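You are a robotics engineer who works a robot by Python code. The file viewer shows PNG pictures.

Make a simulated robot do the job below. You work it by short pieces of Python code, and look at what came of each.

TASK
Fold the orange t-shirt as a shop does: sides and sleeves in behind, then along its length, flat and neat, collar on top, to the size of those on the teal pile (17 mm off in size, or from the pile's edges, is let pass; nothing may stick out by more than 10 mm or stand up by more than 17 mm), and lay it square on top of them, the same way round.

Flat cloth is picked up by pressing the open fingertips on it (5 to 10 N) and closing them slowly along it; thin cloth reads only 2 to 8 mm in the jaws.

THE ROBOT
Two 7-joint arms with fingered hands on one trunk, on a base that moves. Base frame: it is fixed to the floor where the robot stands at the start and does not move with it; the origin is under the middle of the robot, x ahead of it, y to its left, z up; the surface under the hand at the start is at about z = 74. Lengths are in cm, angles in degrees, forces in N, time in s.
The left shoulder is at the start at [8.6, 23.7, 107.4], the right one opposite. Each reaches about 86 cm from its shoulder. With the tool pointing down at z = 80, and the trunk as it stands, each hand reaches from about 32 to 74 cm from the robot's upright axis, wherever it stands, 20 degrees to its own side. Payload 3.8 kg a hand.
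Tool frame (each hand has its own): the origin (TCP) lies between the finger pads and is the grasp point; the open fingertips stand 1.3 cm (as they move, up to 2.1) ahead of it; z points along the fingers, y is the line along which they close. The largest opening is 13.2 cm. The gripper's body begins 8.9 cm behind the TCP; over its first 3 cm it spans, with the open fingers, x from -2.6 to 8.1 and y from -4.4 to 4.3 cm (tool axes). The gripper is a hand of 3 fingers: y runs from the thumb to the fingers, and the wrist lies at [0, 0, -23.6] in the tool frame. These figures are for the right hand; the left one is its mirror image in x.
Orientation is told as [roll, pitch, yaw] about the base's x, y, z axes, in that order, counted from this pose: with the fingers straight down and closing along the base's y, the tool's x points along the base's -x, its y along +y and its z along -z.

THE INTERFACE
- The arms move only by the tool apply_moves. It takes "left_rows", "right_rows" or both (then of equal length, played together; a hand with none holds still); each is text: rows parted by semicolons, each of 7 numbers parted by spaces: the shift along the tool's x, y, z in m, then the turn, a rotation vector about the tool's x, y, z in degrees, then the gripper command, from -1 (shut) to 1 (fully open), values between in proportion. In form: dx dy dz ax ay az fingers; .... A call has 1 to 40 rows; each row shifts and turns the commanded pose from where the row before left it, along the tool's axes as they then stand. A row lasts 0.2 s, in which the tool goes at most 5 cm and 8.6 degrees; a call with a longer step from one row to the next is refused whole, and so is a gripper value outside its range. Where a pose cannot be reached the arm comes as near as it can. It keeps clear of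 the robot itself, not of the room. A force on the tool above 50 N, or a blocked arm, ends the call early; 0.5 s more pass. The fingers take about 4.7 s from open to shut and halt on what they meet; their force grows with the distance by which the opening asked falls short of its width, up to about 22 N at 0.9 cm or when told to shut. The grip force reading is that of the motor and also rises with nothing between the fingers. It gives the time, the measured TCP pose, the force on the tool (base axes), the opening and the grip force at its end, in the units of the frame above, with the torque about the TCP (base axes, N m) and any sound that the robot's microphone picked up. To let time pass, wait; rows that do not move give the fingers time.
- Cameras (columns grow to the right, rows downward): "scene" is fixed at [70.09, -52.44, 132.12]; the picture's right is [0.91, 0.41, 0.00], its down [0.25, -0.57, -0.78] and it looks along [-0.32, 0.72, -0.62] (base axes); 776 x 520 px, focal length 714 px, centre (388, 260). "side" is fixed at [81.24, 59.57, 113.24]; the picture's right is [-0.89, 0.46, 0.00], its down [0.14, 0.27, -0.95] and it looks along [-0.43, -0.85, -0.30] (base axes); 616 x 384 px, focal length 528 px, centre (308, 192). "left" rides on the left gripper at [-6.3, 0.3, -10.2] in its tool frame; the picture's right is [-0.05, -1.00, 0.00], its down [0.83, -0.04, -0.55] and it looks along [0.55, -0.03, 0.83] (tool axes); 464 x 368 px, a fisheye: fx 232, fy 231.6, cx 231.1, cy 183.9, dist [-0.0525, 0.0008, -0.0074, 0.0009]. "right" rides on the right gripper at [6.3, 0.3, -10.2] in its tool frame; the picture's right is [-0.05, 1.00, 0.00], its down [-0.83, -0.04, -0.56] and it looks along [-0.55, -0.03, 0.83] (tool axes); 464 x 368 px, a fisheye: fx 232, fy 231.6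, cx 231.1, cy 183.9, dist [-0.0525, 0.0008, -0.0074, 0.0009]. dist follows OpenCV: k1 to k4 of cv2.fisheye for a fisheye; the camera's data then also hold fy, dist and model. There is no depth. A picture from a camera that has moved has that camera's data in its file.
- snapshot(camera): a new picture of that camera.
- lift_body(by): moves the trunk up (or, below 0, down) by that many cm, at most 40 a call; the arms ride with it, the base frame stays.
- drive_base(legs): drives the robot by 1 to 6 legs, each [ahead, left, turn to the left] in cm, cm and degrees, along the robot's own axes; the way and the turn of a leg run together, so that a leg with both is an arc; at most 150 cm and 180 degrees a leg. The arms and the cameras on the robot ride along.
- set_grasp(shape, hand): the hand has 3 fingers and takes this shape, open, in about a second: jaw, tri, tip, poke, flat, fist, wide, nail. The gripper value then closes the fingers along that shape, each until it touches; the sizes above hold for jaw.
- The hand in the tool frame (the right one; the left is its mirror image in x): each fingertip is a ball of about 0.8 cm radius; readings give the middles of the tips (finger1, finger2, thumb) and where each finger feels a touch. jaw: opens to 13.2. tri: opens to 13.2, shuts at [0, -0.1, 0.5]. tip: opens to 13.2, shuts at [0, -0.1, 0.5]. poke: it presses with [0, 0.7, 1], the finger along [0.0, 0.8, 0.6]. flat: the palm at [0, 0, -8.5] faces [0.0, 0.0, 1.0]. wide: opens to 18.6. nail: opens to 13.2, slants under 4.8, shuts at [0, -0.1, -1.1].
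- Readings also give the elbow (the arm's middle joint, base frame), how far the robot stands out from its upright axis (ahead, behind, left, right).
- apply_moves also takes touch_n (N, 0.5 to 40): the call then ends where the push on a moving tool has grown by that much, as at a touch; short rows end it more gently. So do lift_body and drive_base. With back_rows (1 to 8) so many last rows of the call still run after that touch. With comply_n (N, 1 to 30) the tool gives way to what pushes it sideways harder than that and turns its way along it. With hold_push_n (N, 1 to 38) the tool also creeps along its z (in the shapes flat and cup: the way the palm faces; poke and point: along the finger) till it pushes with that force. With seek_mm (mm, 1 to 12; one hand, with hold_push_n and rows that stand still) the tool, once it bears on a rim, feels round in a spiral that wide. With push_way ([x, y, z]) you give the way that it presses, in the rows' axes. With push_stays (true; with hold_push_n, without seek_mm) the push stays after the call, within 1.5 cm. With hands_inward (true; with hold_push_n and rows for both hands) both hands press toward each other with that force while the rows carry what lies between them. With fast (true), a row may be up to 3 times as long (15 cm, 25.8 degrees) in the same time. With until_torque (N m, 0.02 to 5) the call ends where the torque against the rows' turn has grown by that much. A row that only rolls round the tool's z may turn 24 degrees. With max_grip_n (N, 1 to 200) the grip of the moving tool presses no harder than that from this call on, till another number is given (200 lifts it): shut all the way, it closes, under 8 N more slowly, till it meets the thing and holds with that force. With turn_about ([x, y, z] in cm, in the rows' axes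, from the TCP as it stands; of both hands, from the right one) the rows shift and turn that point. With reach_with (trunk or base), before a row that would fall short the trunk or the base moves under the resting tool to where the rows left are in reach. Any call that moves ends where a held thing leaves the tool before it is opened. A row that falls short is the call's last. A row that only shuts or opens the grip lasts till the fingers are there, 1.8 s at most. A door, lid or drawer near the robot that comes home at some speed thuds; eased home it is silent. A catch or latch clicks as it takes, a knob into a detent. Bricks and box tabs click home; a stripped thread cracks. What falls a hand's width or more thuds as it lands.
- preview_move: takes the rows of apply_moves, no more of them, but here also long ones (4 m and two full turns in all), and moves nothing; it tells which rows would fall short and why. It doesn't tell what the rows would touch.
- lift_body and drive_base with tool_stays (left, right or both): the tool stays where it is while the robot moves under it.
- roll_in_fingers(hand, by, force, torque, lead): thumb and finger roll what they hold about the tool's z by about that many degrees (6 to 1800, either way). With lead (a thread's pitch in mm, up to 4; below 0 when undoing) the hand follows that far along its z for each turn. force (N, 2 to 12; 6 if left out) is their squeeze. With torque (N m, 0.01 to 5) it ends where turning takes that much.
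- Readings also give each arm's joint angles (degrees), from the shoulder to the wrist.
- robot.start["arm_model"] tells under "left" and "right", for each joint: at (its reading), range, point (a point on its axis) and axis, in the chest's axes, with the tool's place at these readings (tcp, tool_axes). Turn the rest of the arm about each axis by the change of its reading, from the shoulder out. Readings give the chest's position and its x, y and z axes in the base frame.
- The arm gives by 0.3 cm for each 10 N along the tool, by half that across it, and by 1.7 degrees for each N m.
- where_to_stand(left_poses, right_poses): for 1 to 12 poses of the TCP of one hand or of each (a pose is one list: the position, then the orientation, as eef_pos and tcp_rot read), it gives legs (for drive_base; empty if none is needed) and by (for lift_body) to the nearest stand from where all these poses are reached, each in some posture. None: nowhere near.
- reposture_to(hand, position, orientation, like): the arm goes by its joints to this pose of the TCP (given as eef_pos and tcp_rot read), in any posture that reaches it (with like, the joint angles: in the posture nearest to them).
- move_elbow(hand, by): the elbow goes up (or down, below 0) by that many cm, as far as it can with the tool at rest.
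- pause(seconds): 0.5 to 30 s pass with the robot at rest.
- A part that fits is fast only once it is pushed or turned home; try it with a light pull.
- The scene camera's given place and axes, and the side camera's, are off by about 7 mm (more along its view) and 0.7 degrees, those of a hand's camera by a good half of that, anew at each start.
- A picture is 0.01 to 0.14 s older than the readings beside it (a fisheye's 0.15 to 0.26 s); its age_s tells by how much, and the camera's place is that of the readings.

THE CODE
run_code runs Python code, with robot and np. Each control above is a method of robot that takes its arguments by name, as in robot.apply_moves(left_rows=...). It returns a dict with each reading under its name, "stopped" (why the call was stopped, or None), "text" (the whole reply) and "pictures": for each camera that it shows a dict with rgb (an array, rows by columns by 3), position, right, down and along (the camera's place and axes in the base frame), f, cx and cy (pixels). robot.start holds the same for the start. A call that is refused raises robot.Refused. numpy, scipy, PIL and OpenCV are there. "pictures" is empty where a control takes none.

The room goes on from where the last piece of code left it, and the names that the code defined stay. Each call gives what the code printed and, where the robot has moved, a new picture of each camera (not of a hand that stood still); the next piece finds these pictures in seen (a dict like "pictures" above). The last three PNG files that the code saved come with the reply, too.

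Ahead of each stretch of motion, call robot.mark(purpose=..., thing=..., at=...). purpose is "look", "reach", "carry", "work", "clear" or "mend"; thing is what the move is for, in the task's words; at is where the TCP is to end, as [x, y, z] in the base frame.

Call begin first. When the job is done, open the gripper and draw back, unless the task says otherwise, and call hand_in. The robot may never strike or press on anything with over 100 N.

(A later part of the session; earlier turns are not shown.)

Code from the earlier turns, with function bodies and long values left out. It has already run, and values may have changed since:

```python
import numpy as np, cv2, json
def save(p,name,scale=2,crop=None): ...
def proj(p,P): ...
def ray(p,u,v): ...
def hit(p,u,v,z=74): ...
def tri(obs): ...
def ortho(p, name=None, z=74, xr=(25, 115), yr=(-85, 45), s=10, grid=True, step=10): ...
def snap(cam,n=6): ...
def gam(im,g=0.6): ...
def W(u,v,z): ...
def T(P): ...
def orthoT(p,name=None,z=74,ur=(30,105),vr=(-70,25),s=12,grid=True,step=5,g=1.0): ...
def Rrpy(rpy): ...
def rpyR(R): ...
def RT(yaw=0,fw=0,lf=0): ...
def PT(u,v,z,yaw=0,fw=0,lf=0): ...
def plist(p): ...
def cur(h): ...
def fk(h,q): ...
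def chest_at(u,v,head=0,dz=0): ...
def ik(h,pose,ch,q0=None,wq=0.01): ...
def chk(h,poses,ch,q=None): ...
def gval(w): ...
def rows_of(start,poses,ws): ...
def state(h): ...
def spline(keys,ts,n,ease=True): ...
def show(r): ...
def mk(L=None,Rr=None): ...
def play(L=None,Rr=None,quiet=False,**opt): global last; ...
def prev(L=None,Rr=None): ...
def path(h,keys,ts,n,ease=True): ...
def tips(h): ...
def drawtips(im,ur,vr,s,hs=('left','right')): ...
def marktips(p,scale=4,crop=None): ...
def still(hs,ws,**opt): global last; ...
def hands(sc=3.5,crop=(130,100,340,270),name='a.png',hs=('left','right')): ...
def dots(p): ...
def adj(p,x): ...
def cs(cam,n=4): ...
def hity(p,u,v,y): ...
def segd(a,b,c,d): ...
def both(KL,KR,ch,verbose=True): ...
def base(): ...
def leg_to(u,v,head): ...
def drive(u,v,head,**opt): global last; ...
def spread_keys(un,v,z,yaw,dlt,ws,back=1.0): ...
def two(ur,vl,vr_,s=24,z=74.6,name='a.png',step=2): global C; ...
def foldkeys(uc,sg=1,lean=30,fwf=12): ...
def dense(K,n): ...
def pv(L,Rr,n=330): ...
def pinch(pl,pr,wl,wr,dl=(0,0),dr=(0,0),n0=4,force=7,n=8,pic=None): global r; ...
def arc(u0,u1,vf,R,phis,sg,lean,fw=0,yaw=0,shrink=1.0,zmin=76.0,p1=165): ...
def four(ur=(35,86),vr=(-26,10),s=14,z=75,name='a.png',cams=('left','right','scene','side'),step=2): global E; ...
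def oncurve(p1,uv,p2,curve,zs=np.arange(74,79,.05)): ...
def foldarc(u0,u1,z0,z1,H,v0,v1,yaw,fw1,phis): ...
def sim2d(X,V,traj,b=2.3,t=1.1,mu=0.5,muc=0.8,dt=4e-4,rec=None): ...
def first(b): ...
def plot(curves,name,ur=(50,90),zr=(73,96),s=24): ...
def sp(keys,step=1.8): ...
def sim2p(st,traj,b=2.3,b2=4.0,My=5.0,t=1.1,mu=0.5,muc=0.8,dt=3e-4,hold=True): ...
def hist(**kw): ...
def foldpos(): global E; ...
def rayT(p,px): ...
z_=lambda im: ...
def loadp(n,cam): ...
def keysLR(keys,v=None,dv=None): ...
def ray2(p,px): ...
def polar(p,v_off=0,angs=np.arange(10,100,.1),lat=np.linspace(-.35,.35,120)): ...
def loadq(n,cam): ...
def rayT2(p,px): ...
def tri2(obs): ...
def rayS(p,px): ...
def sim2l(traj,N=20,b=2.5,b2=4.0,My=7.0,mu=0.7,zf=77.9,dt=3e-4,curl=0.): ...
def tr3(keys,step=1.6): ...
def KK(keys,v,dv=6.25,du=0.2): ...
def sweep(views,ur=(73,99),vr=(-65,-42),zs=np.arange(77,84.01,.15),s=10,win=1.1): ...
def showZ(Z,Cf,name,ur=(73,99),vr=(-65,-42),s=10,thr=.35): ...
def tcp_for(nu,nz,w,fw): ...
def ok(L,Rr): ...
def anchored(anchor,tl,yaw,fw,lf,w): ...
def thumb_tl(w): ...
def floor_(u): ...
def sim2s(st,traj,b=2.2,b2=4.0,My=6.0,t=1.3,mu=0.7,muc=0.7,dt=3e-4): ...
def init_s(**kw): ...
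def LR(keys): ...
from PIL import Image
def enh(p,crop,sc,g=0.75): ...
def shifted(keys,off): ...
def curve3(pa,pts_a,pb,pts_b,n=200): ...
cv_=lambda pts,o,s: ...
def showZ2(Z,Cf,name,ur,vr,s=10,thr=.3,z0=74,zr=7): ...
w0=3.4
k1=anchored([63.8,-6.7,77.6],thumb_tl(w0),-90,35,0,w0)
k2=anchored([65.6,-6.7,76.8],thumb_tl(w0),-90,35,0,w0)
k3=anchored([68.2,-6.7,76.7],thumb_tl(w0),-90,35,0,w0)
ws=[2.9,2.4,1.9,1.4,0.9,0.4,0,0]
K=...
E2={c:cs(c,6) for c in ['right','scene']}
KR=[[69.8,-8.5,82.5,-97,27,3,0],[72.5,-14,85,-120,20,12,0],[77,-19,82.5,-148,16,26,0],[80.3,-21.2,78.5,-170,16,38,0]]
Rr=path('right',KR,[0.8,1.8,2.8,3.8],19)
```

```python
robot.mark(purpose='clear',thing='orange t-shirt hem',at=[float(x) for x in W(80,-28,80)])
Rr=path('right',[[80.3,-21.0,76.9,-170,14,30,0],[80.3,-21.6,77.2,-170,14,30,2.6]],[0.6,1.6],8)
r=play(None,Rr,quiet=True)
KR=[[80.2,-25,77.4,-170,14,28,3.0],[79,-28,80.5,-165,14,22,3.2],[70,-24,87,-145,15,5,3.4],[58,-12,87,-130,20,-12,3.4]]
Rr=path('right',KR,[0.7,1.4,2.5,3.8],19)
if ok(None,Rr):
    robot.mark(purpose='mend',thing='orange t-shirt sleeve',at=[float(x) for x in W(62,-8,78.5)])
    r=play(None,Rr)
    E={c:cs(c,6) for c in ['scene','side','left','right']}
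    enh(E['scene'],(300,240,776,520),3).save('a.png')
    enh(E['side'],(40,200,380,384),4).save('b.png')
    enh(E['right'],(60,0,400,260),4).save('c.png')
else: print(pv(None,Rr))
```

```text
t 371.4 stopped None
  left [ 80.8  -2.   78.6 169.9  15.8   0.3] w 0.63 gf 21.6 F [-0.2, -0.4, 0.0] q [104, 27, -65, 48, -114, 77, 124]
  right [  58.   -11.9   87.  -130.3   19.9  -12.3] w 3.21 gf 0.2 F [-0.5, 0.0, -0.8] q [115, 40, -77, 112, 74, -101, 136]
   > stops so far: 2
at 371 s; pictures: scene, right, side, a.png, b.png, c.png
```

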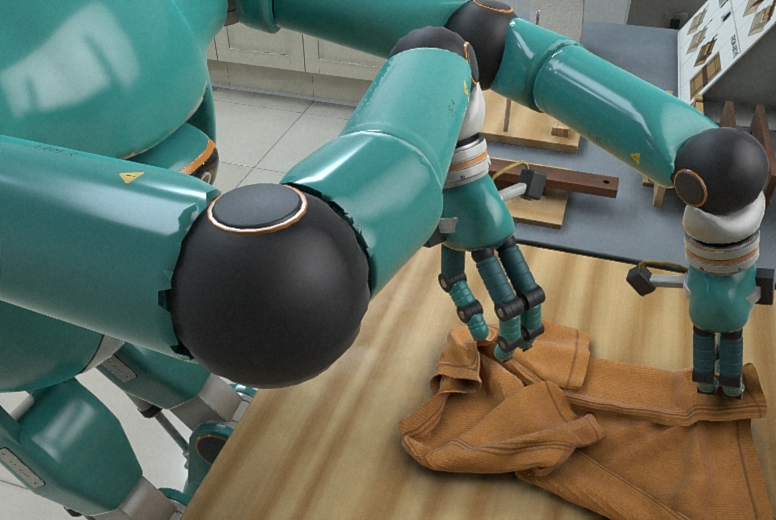

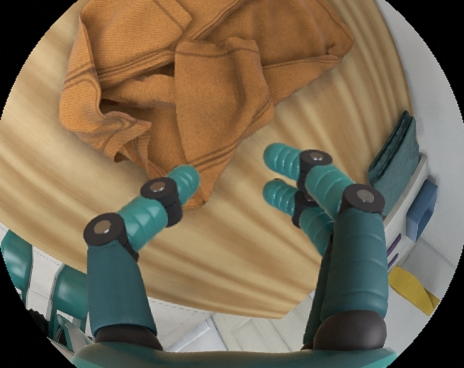

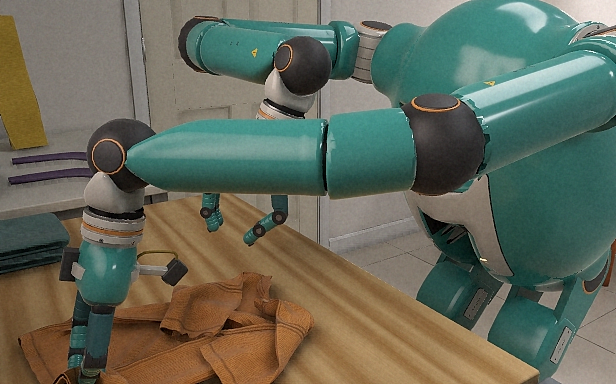

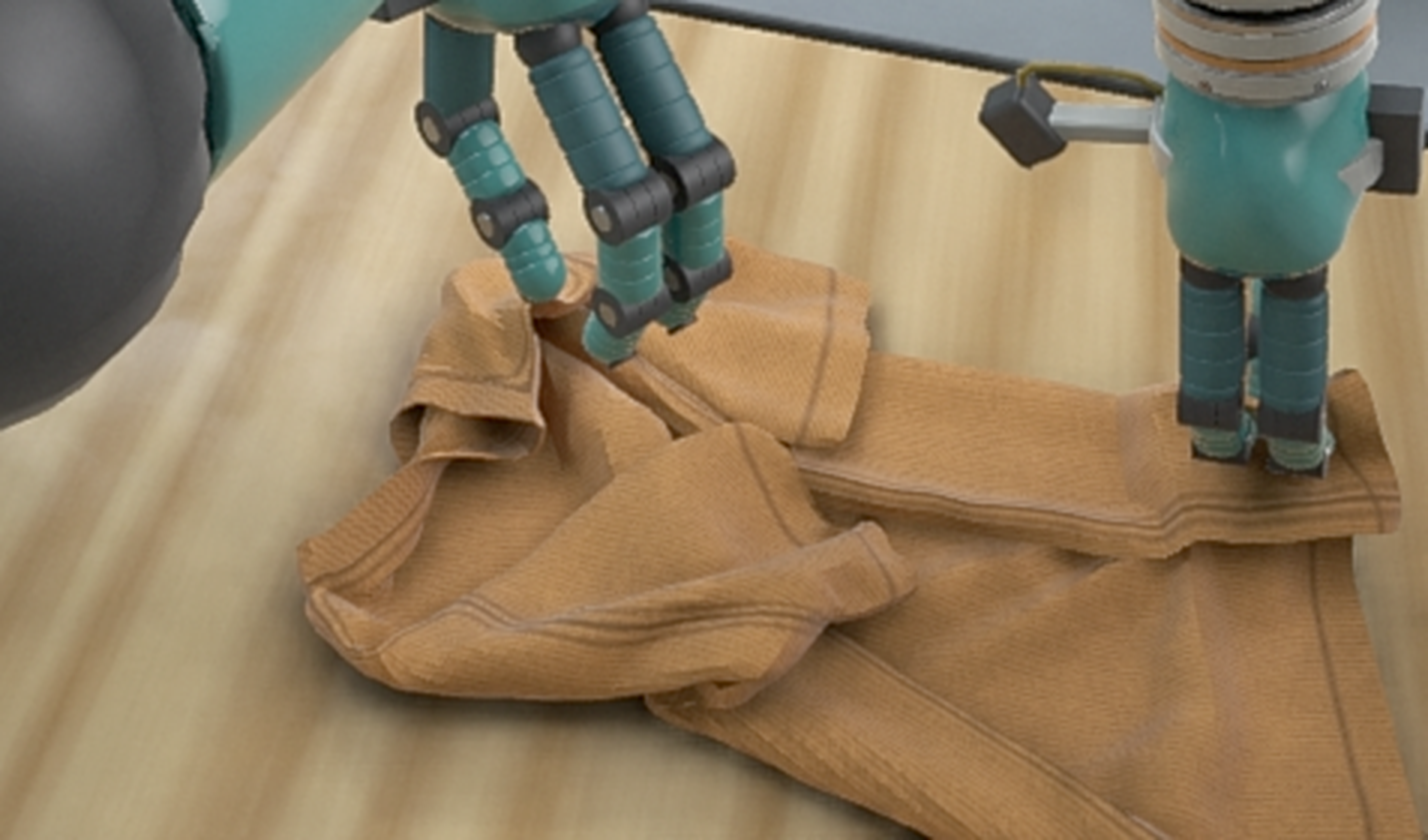

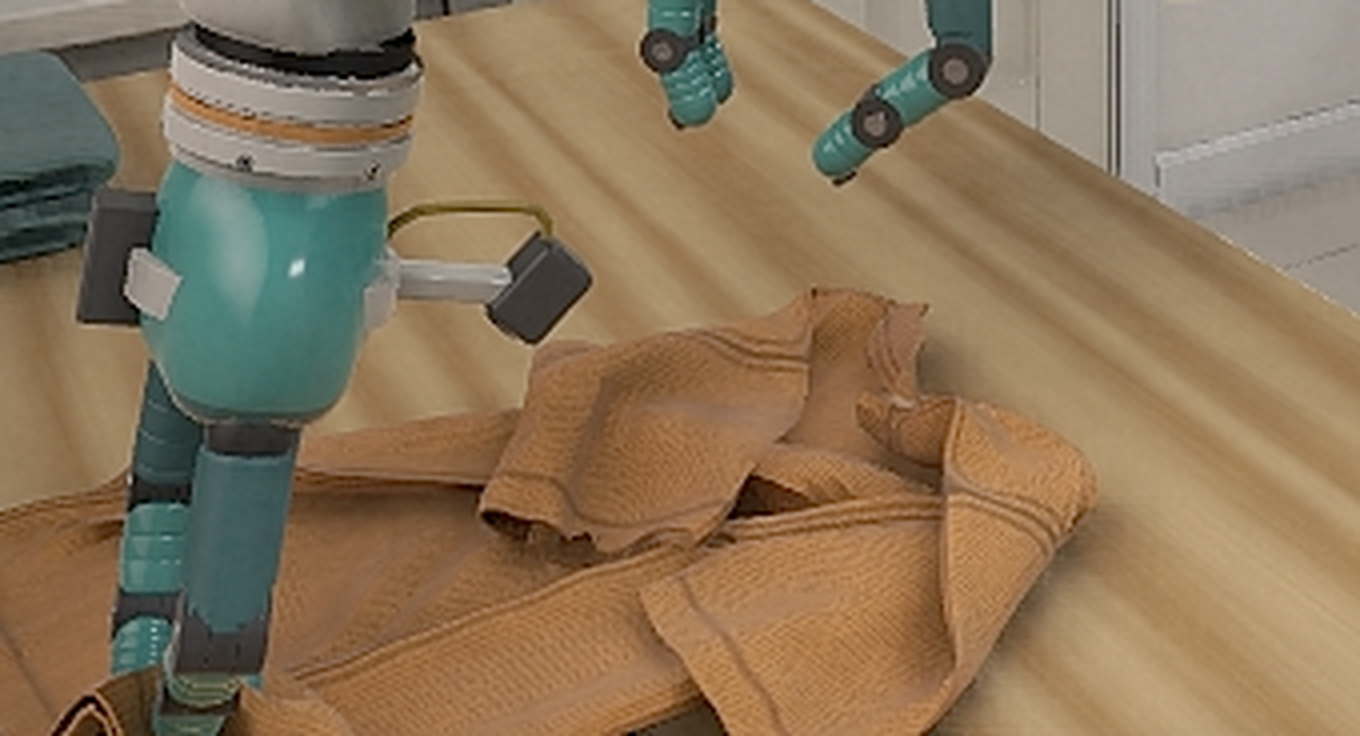

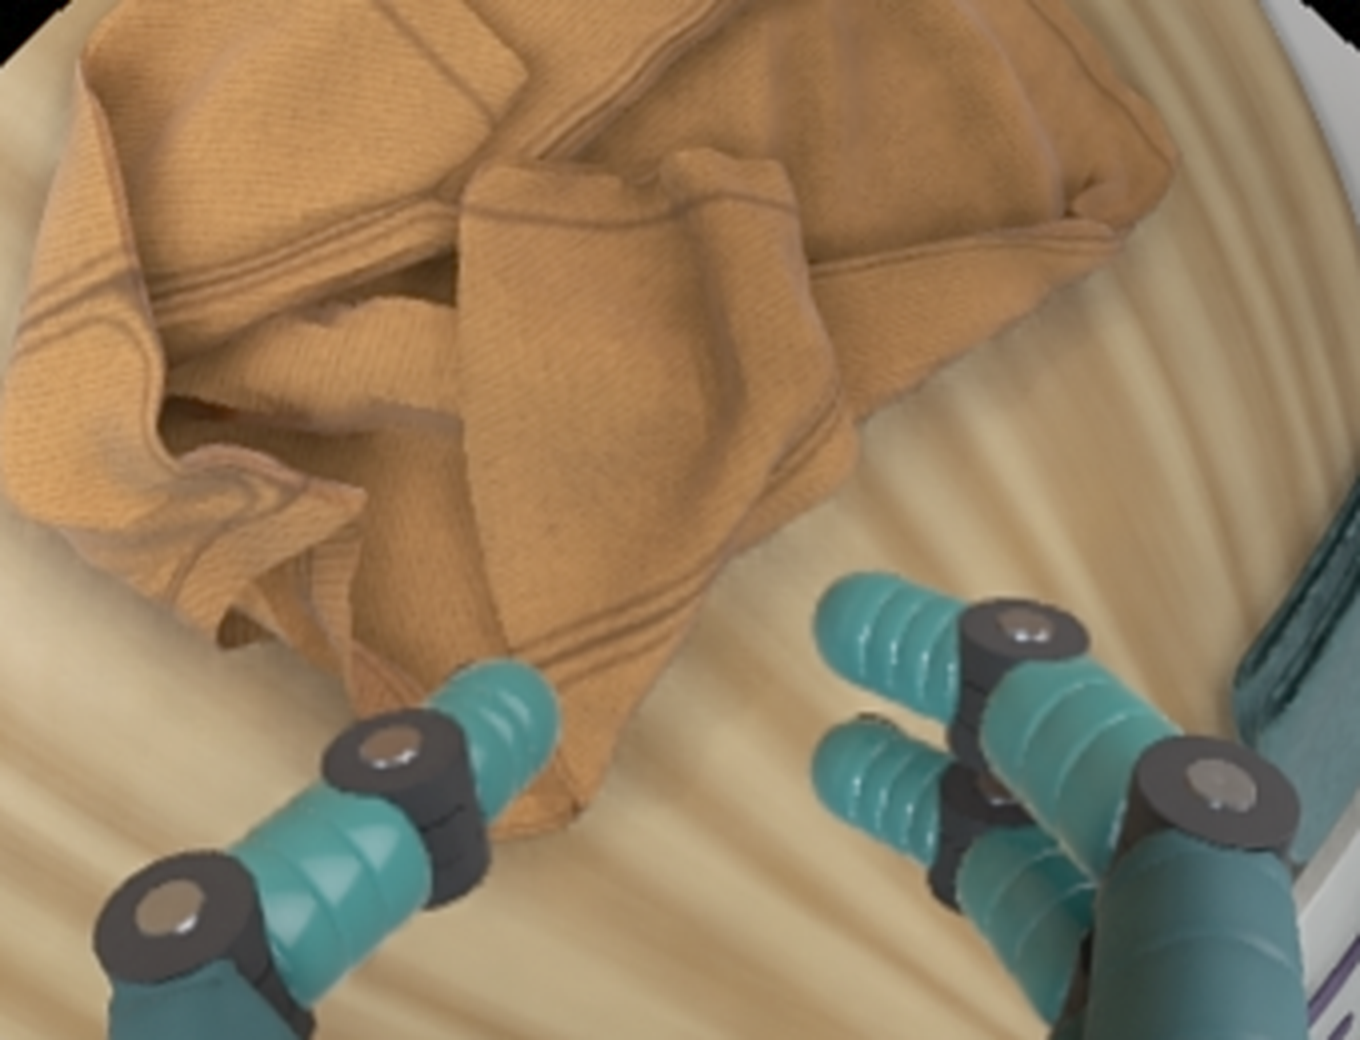

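```python
ra=cv_([(520,650),(485,540),(468,440),(460,340),(460,250),(470,180)],(60,0),4)
sc_=cv_([(420,640),(460,600),(530,545),(600,490),(670,440),(735,425),(770,430)],(300,240),3)
sd_=cv_([(812,320),(810,370),(795,425),(750,465),(725,515),(695,545)],(40,200),4)
print('right-scene'); [print(x) for x in curve3(E['right'],ra,E['scene'],sc_)]
print('right-side'); [print(x) for x in curve3(E['right'],ra,E['side'],sd_)]
print('cuff low corner',tri2([(E['right'],(60+780/4,160/4)),(E['scene'],(300+915/3,240+580/3)),(E['side'],(40+482/4,200+515/4))]))
print('cuff ridge',tri2([(E['right'],(60+685/4,152/4)),(E['scene'],(300+868/3,240+520/3)),(E['side'],(40+570/4,200+535/4))]))
print('left collar tip',tri2([(E['right'],(60+365/4,492/4)),(E['scene'],(300+540/3,240+428/3)),(E['side'],(40+858/4,200+398/4))]))
print('right collar tip',tri2([(E['scene'],(300+300/3,240+543/3)),(E['side'],(40+928/4,200+303/4))]))
print('left cuff low',tri2([(E['right'],(60+528/4,75/4)),(E['scene'],(300+847/3,240+442/3)),(E['side'],(40+640/4,200+588/4))]))
Z,Cf=sweep([E['scene'],E['side'],E['right']],ur=(48,74),vr=(-20,6),zs=np.arange(74,82,.15),s=10,win=1.4)
showZ2(Z,Cf,'a.png',(48,74),(-20,6))
ims=[orthoT(E[c],ur=(46,88),vr=(-28,8),s=16,z=76.5,step=2) for c in ['scene','right']]
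Image.fromarray(np.hstack(ims)).save('c.png')
```

```text
right-scene
(array([ 55.2, -15.7,  73.5]), [0.01, 0.01])
(array([ 57. , -12.6,  74.1]), [0.01, 0.01])
(array([ 58.7, -10.3,  74.7]), [0.01, 0.01])
(array([60.4, -8.4, 75.4]), [0.0, 0.0])
(array([61.8, -6.8, 76.1]), [0.01, 0.01])
(array([63.2, -5.8, 76. ]), [0.01, 0.01])
right-side
(array([ 55.7, -15.3,  74.7]), [0.34, 0.34])
(array([ 57.5, -11.5,  77.8]), [0.26, 0.26])
(array([58.8, -9.5, 78.2]), [0.06, 0.06])
(array([60.3, -8.1, 77.1]), [0.0, 0.0])
(array([61.6, -6.6, 77.6]), [0.0, 0.0])
(array([62.8, -5.7, 77.8]), [0.01, 0.01])
cuff low corner (array([ 70.1, -10.6,  75.8]), [0.72, 0.54, 0.24])
cuff ridge (array([68.2, -8.5, 75.6]), [0.75, 0.76, 0.18])
left collar tip (array([57.1, -8.7, 77.1]), [0.67, 0.38, 0.33])
right collar tip (array([ 50.9, -15.1,  76.3]), [0.08, 0.08])
left cuff low (array([67.2, -4.6, 75.2]), [0.88, 0.74, 0.18])
at 371 s; pictures: a.png, c.png
```

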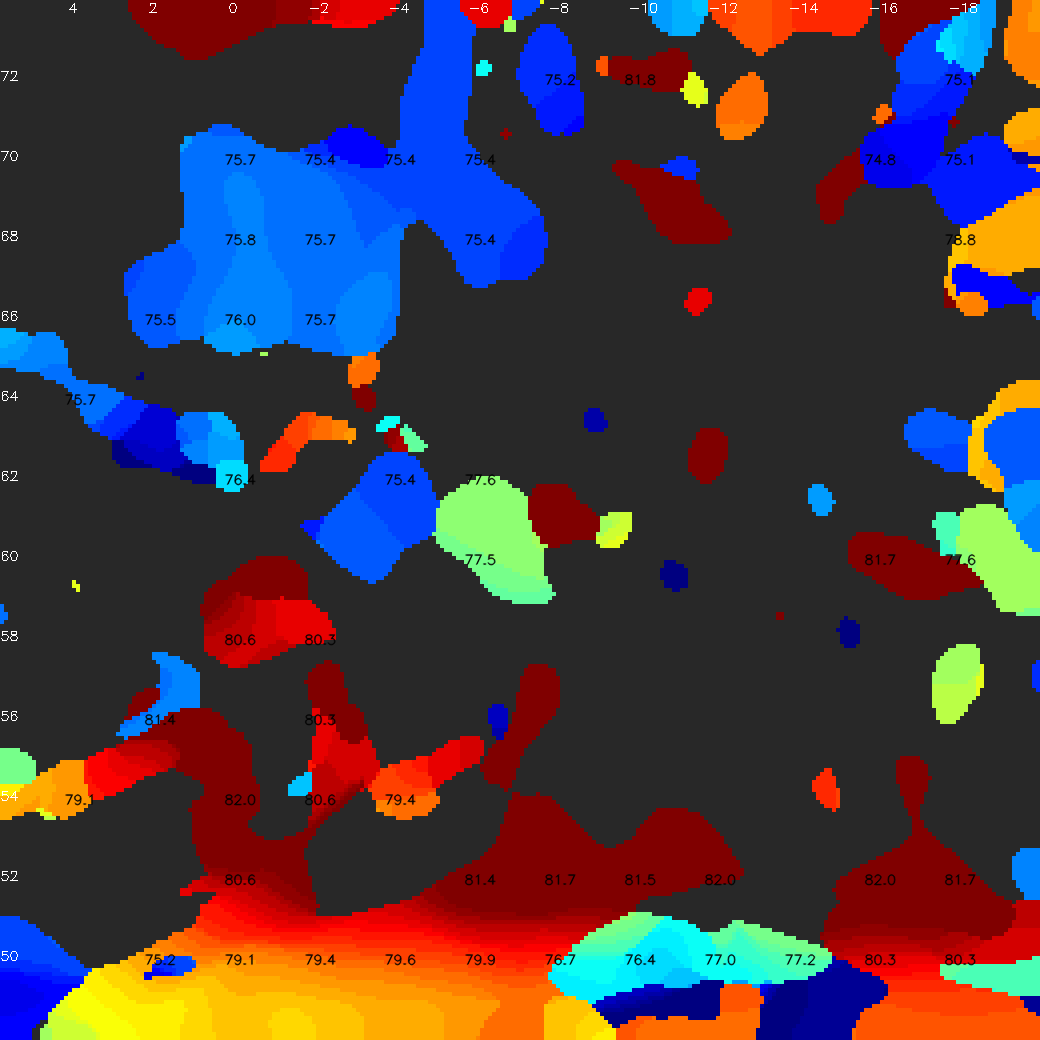

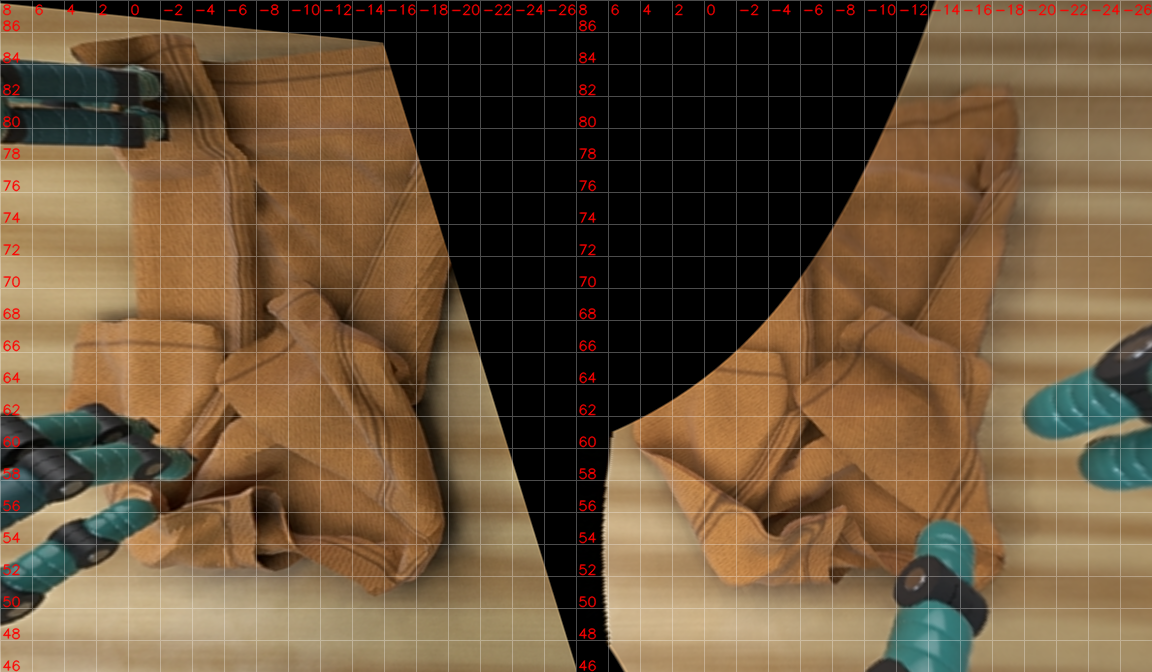

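```python
w0=3.4
k1=anchored([60.4,-5.9,79.6],thumb_tl(w0),-132,13,-12,w0)
print(k1)
Rr=path('right',[k1],[1],7)
if ok(None,Rr):
    r=play(None,Rr)
    E2={c:cs(c,6) for c in ['right','side','scene']}
    enh(E2['right'],(90,20,350,260),4.5).save('a.png')
    enh(E2['side'],(140,250,300,384),7).save('b.png')
    enh(E2['scene'],(440,310,620,470),6).save('c.png')
    print(tips('right'))
else: print(pv(None,Rr))
```

```text
[  62.12   -7.45   80.74 -132.     13.    -12.      3.4 ]
t 373.3 stopped None
  left [ 80.8  -2.   78.6 169.8  15.8   0.2] w 0.63 gf 22.3 F [-0.1, 0.0, -0.2] q [104, 27, -65, 48, -114, 77, 124]
  right [  62.1   -7.4   80.7 -131.8   13.3  -12. ] w 3.21 gf 0.0 F [-0.5, 0.0, -0.9] q [110, 30, -79, 90, 72, -95, 126]
   > stops so far: 2
[[64.91 -8.23 80.99]
 [63.28 -9.97 80.89]
 [60.47 -5.85 79.44]]
at 373 s; pictures: scene, right, side, a.png, b.png, c.png
```

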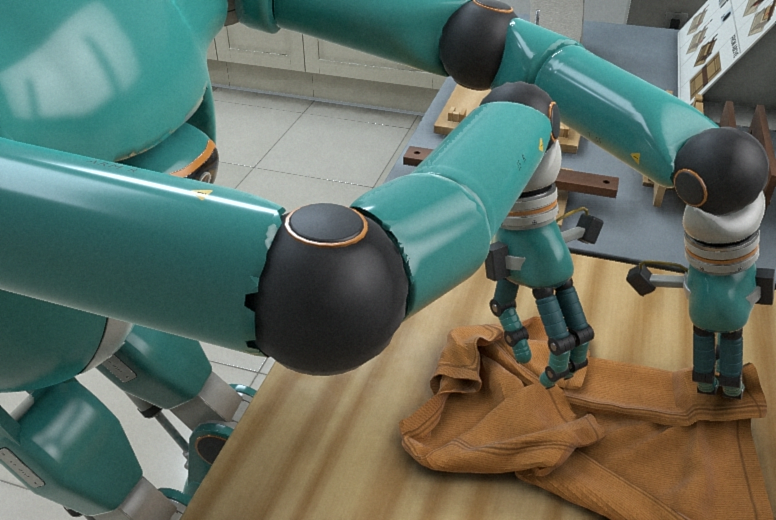

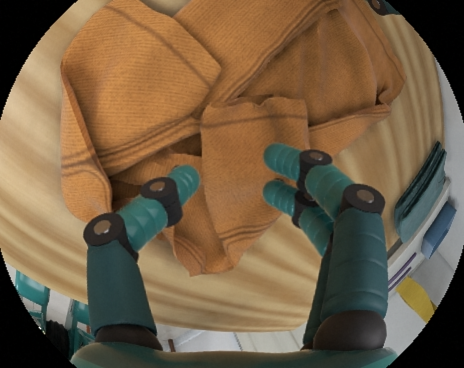

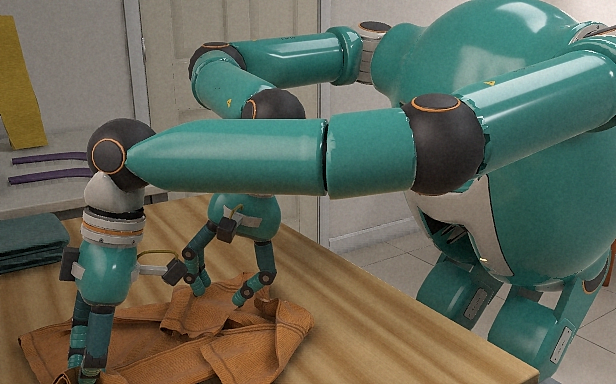

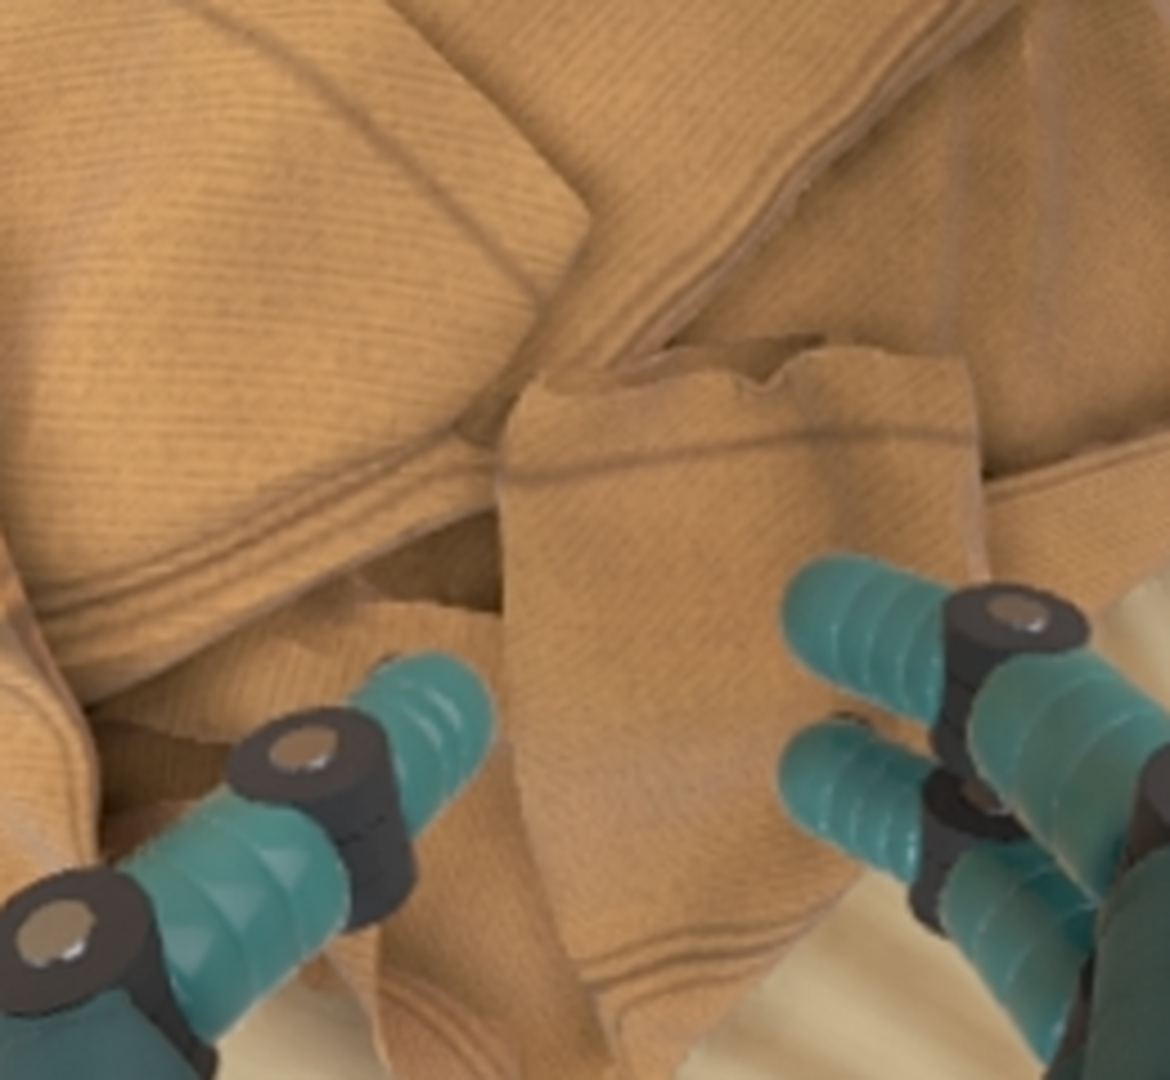

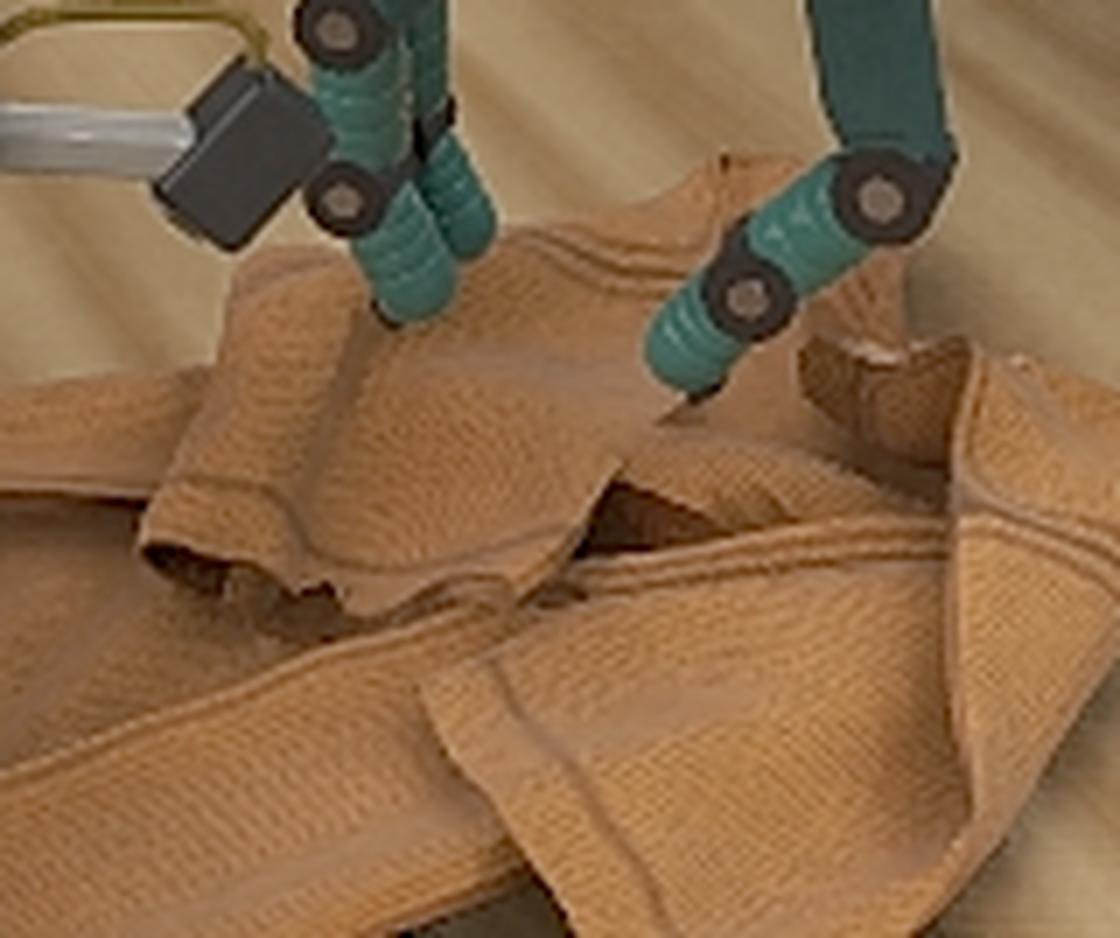

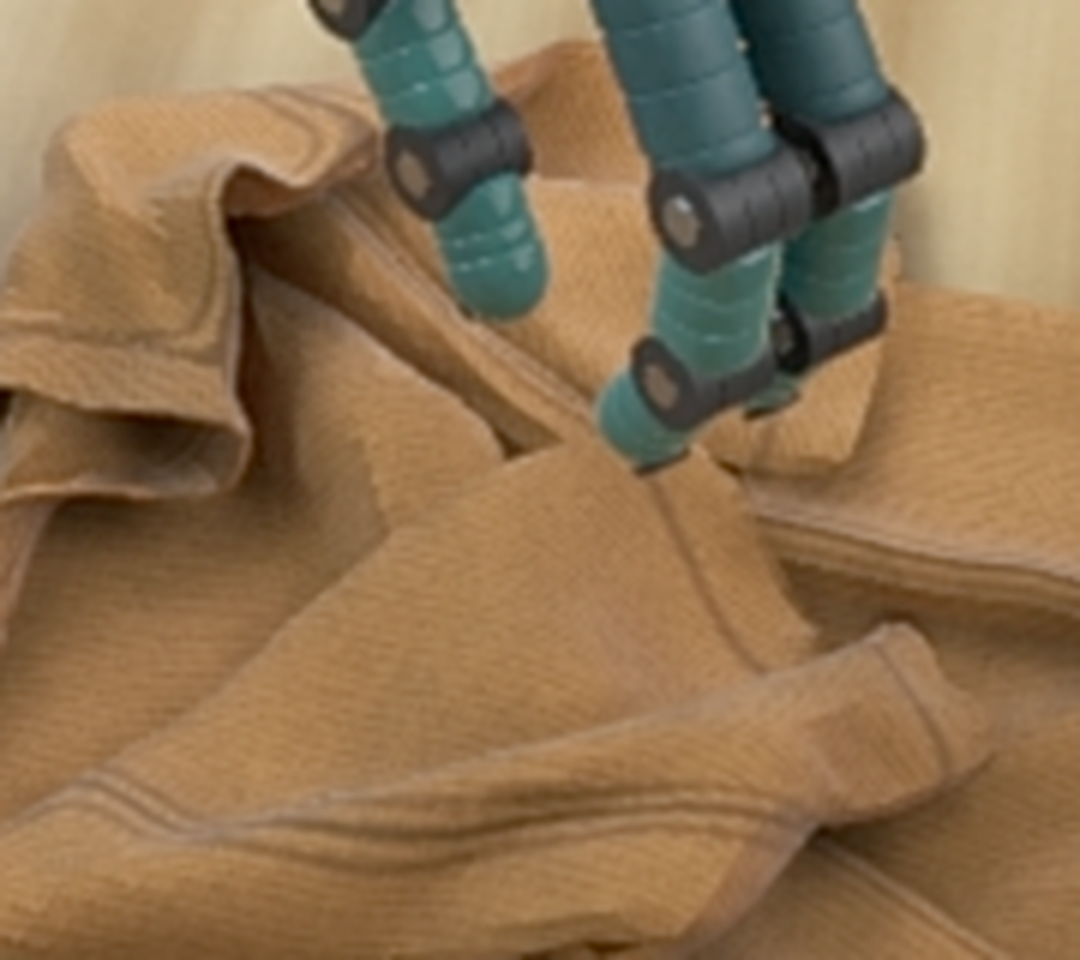

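```python
def projT(p,X):
    # pinhole / fisheye projection of a table-frame point by search on rayT2
    from scipy.optimize import least_squares
    def f(px):
        o,d=rayT2(p,px); e=np.array(X)-o; return e/np.linalg.norm(e)-d
    return least_squares(f,[p['cx'],p['cy']]).x
def onz(p,px,z):
    o,d=rayT2(p,px); return o+d*(z-o[2])/d[2]
th=tips('right')[2]
obs={'right':(90+432/4.5,20+715/4.5),'side':(140+690/7,250+350/7),'scene':(440+498/6,310+268/6)}
offs={}
for c in obs:
    offs[c]=projT(E2[c],th)-np.array(obs[c]); print(c,offs[c].round(1))
def P_(c,x,y):
    o,s={'right':((90,20),4.5),'side':((140,250),7),'scene':((440,310),6)}[c]
    return (E2[c],tuple(np.array([o[0]+x/s,o[1]+y/s])+offs[c]))
print('edge/ridge',tri2([P_('right',503,612),P_('side',615,478),P_('scene',505,458)]))
print('edge/flap',tri2([P_('right',498,510),P_('side',570,555),P_('scene',565,440)]))
print('cuff corner',tri2([P_('right',535,375),P_('side',510,600)]))
for z in (77,76,75): print(z,onz(*P_('right',440,570),z).round(1),onz(*P_('right',500,560),z).round(1))
```

```text
right [-1.1 -6.4]
side [ 5.4 -1.6]
scene [-8.   0.8]
edge/ridge (array([61.3, -7.2, 76.3]), [0.13, 0.17, 0.17])
edge/flap (array([62.5, -6.2, 75.7]), [0.05, 0.44, 0.42])
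cuff corner (array([64.5, -5.1, 75.9]), [0.13, 0.13])
77 [61.5 -5.6 77. ] [62.1 -6.2 77. ]
76 [61.3 -5.9 76. ] [61.9 -6.6 76. ]
75 [61.1 -6.3 75. ] [61.8 -7.  75. ]
at 373 s; pictures: none, as the robot has not moved
```

```python
w0=4.0
A_=lambda p,w=w0,t=1.0: anchored(p,thumb_tl(w),-132,17*t,-19*t,w)
k1=A_([60.9,-5.6,76.6]);k2=A_([61.2,-5.95,75.5]);k3=A_([62.9,-7.8,75.5]);k4=A_([63.3,-8.25,76.3])
Rr=path('right',[k1,k2,k3,k4],[0.9,1.4,2.3,2.8],14)
if ok(None,Rr):
    r=play(None,Rr)
    E2={c:cs(c,6) for c in ['right','side','scene']}
    enh(E2['right'],(90,20,350,260),4).save('a.png')
    enh(E2['side'],(140,250,300,384),6).save('b.png')
    enh(E2['scene'],(440,310,620,470),5).save('c.png')
    print(tips('right'))
else: print(pv(None,Rr))
```

```text
t 376.2 stopped None
  left [ 80.9  -2.   78.6 169.9  15.8   0.3] w 0.63 gf 22.1 F [-0.1, -0.3, -0.2] q [104, 27, -65, 48, -114, 77, 124]
  right [  65.1   -9.9   77.8 -131.9   16.7  -18.9] w 3.75 gf 0.0 F [-0.4, 0.0, -1.2] q [110, 28, -85, 84, 67, -95, 124]
   > stops so far: 2
[[ 67.94 -10.85  78.38]
 [ 66.36 -12.67  78.49]
 [ 63.28  -8.27  76.09]]
at 376 s; pictures: scene, right, side, a.png, b.png, c.png
```

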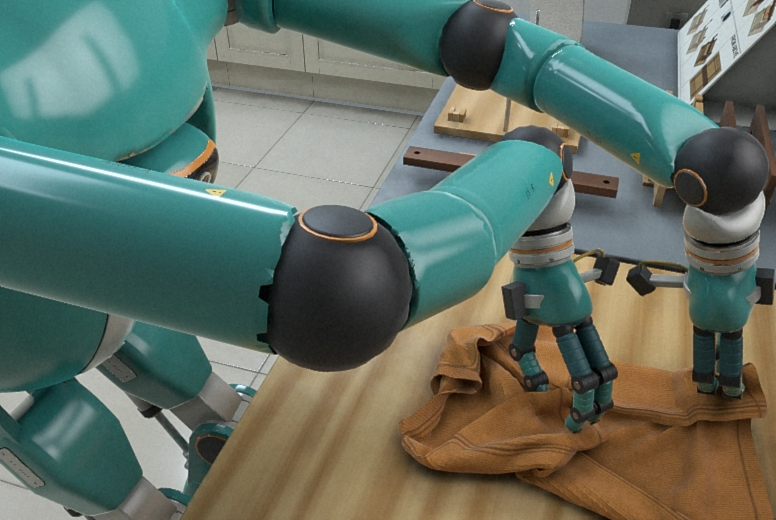

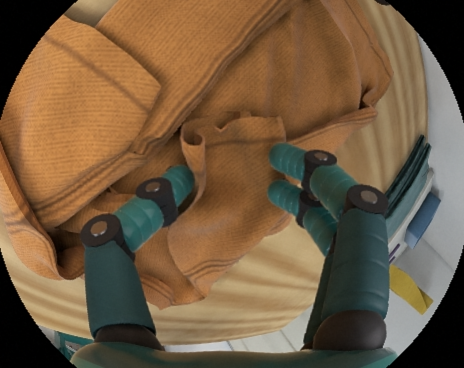

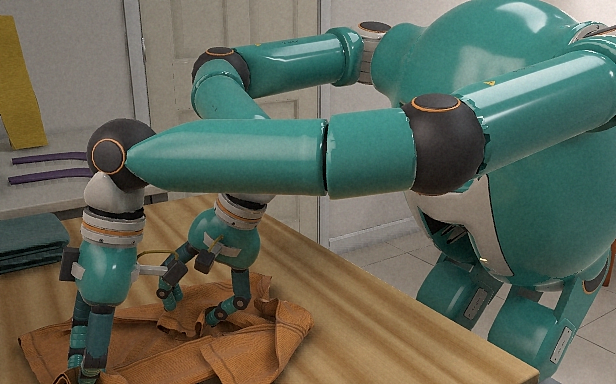

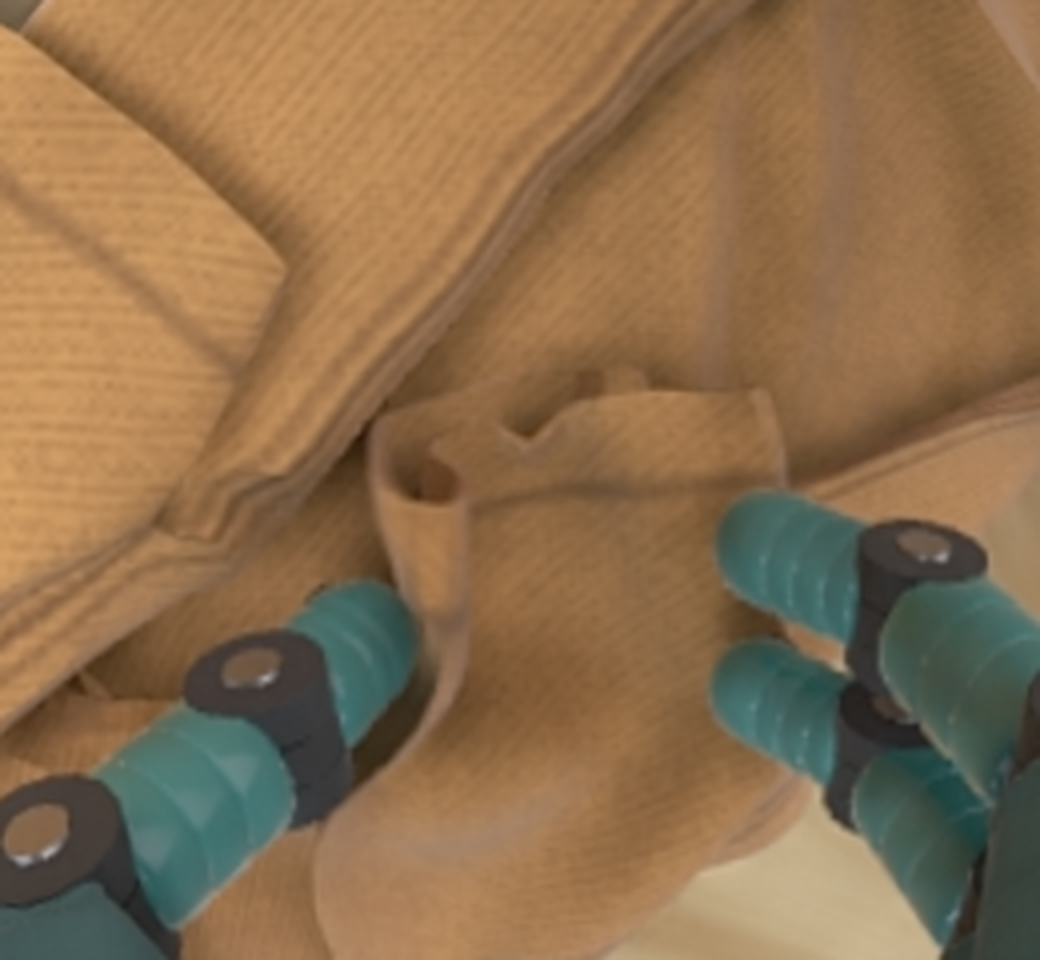

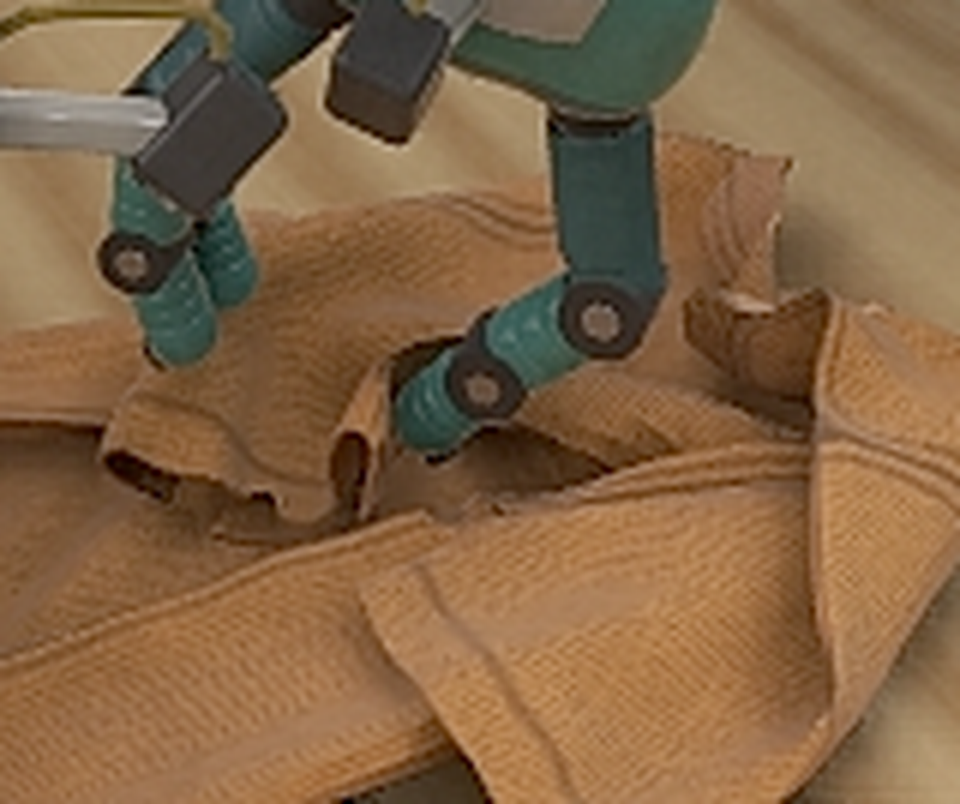

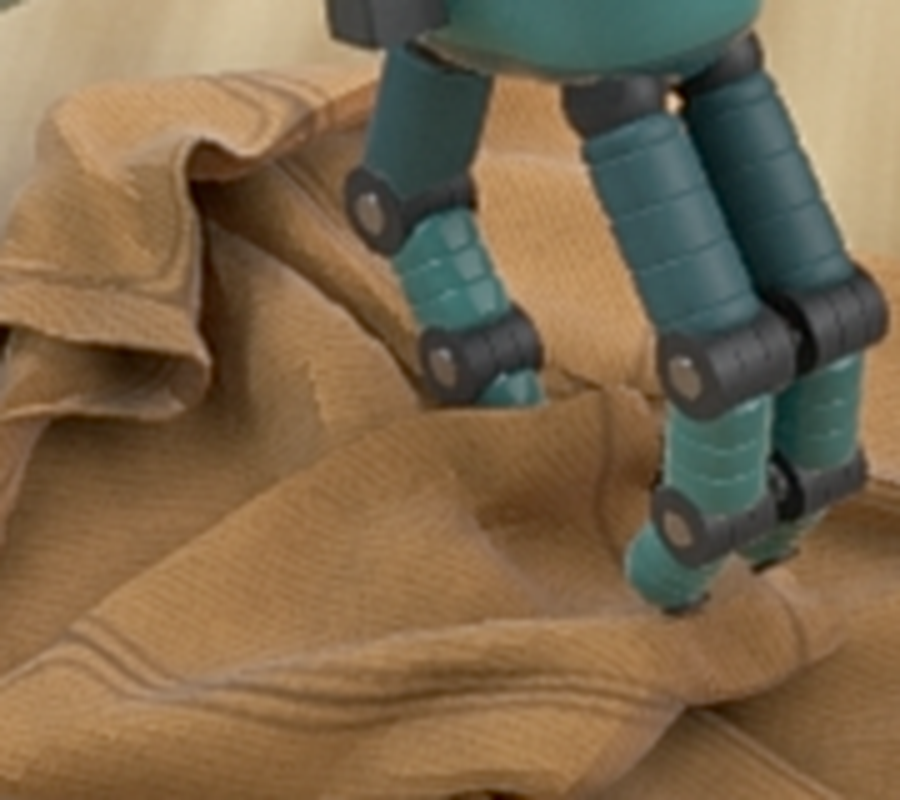

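```python
ws=[3.4,2.8,2.2,1.7,1.2,0.7,0.2,0,0]
K=[]
for i,w in enumerate(ws):
    f=min(1,(i+1)/6)
    K.append(A_([63.3+0.5*f,-8.25-0.55*f,76.3-0.4*f],w,1-0.5*f))
K=np.array(K)
r=play(None,K)
s=state('right')
k=s.copy(); k[2]+=4.5; k[1]-=1.5; k[0]-=1.0; k[6]=0
r=play(None,path('right',[k],[1],5))
E2={c:cs(c,6) for c in ['right','side','scene']}
enh(E2['right'],(90,20,350,260),4).save('a.png')
enh(E2['side'],(140,230,300,384),6).save('b.png')
```

```text
t 378.8 stopped None
  left [ 80.8  -2.   78.6 169.8  15.8   0.2] w 0.63 gf 21.6 F [0.0, -0.2, -0.2] q [104, 27, -65, 48, -114, 77, 124]
  right [  64.6   -9.4   76.6 -132.2    8.6   -9.4] w 0.75 gf 22.5 F [-0.6, -0.2, -1.0] q [106, 31, -79, 83, 73, -89, 118]
   > stops so far: 2
t 380.2 stopped None
  left [ 80.8  -2.   78.6 169.8  15.8   0.2] w 0.63 gf 21.5 F [0.0, -0.3, -0.1] q [104, 27, -65, 48, -114, 77, 124]
  right [  63.6  -10.9   81.1 -132.2    8.7   -9.5] w 0.48 gf 21.8 F [-0.3, 0.1, -1.1] q [109, 36, -77, 90, 77, -93, 120]
   > stops so far: 2
at 381 s; pictures: scene, right, side, a.png, b.png
```

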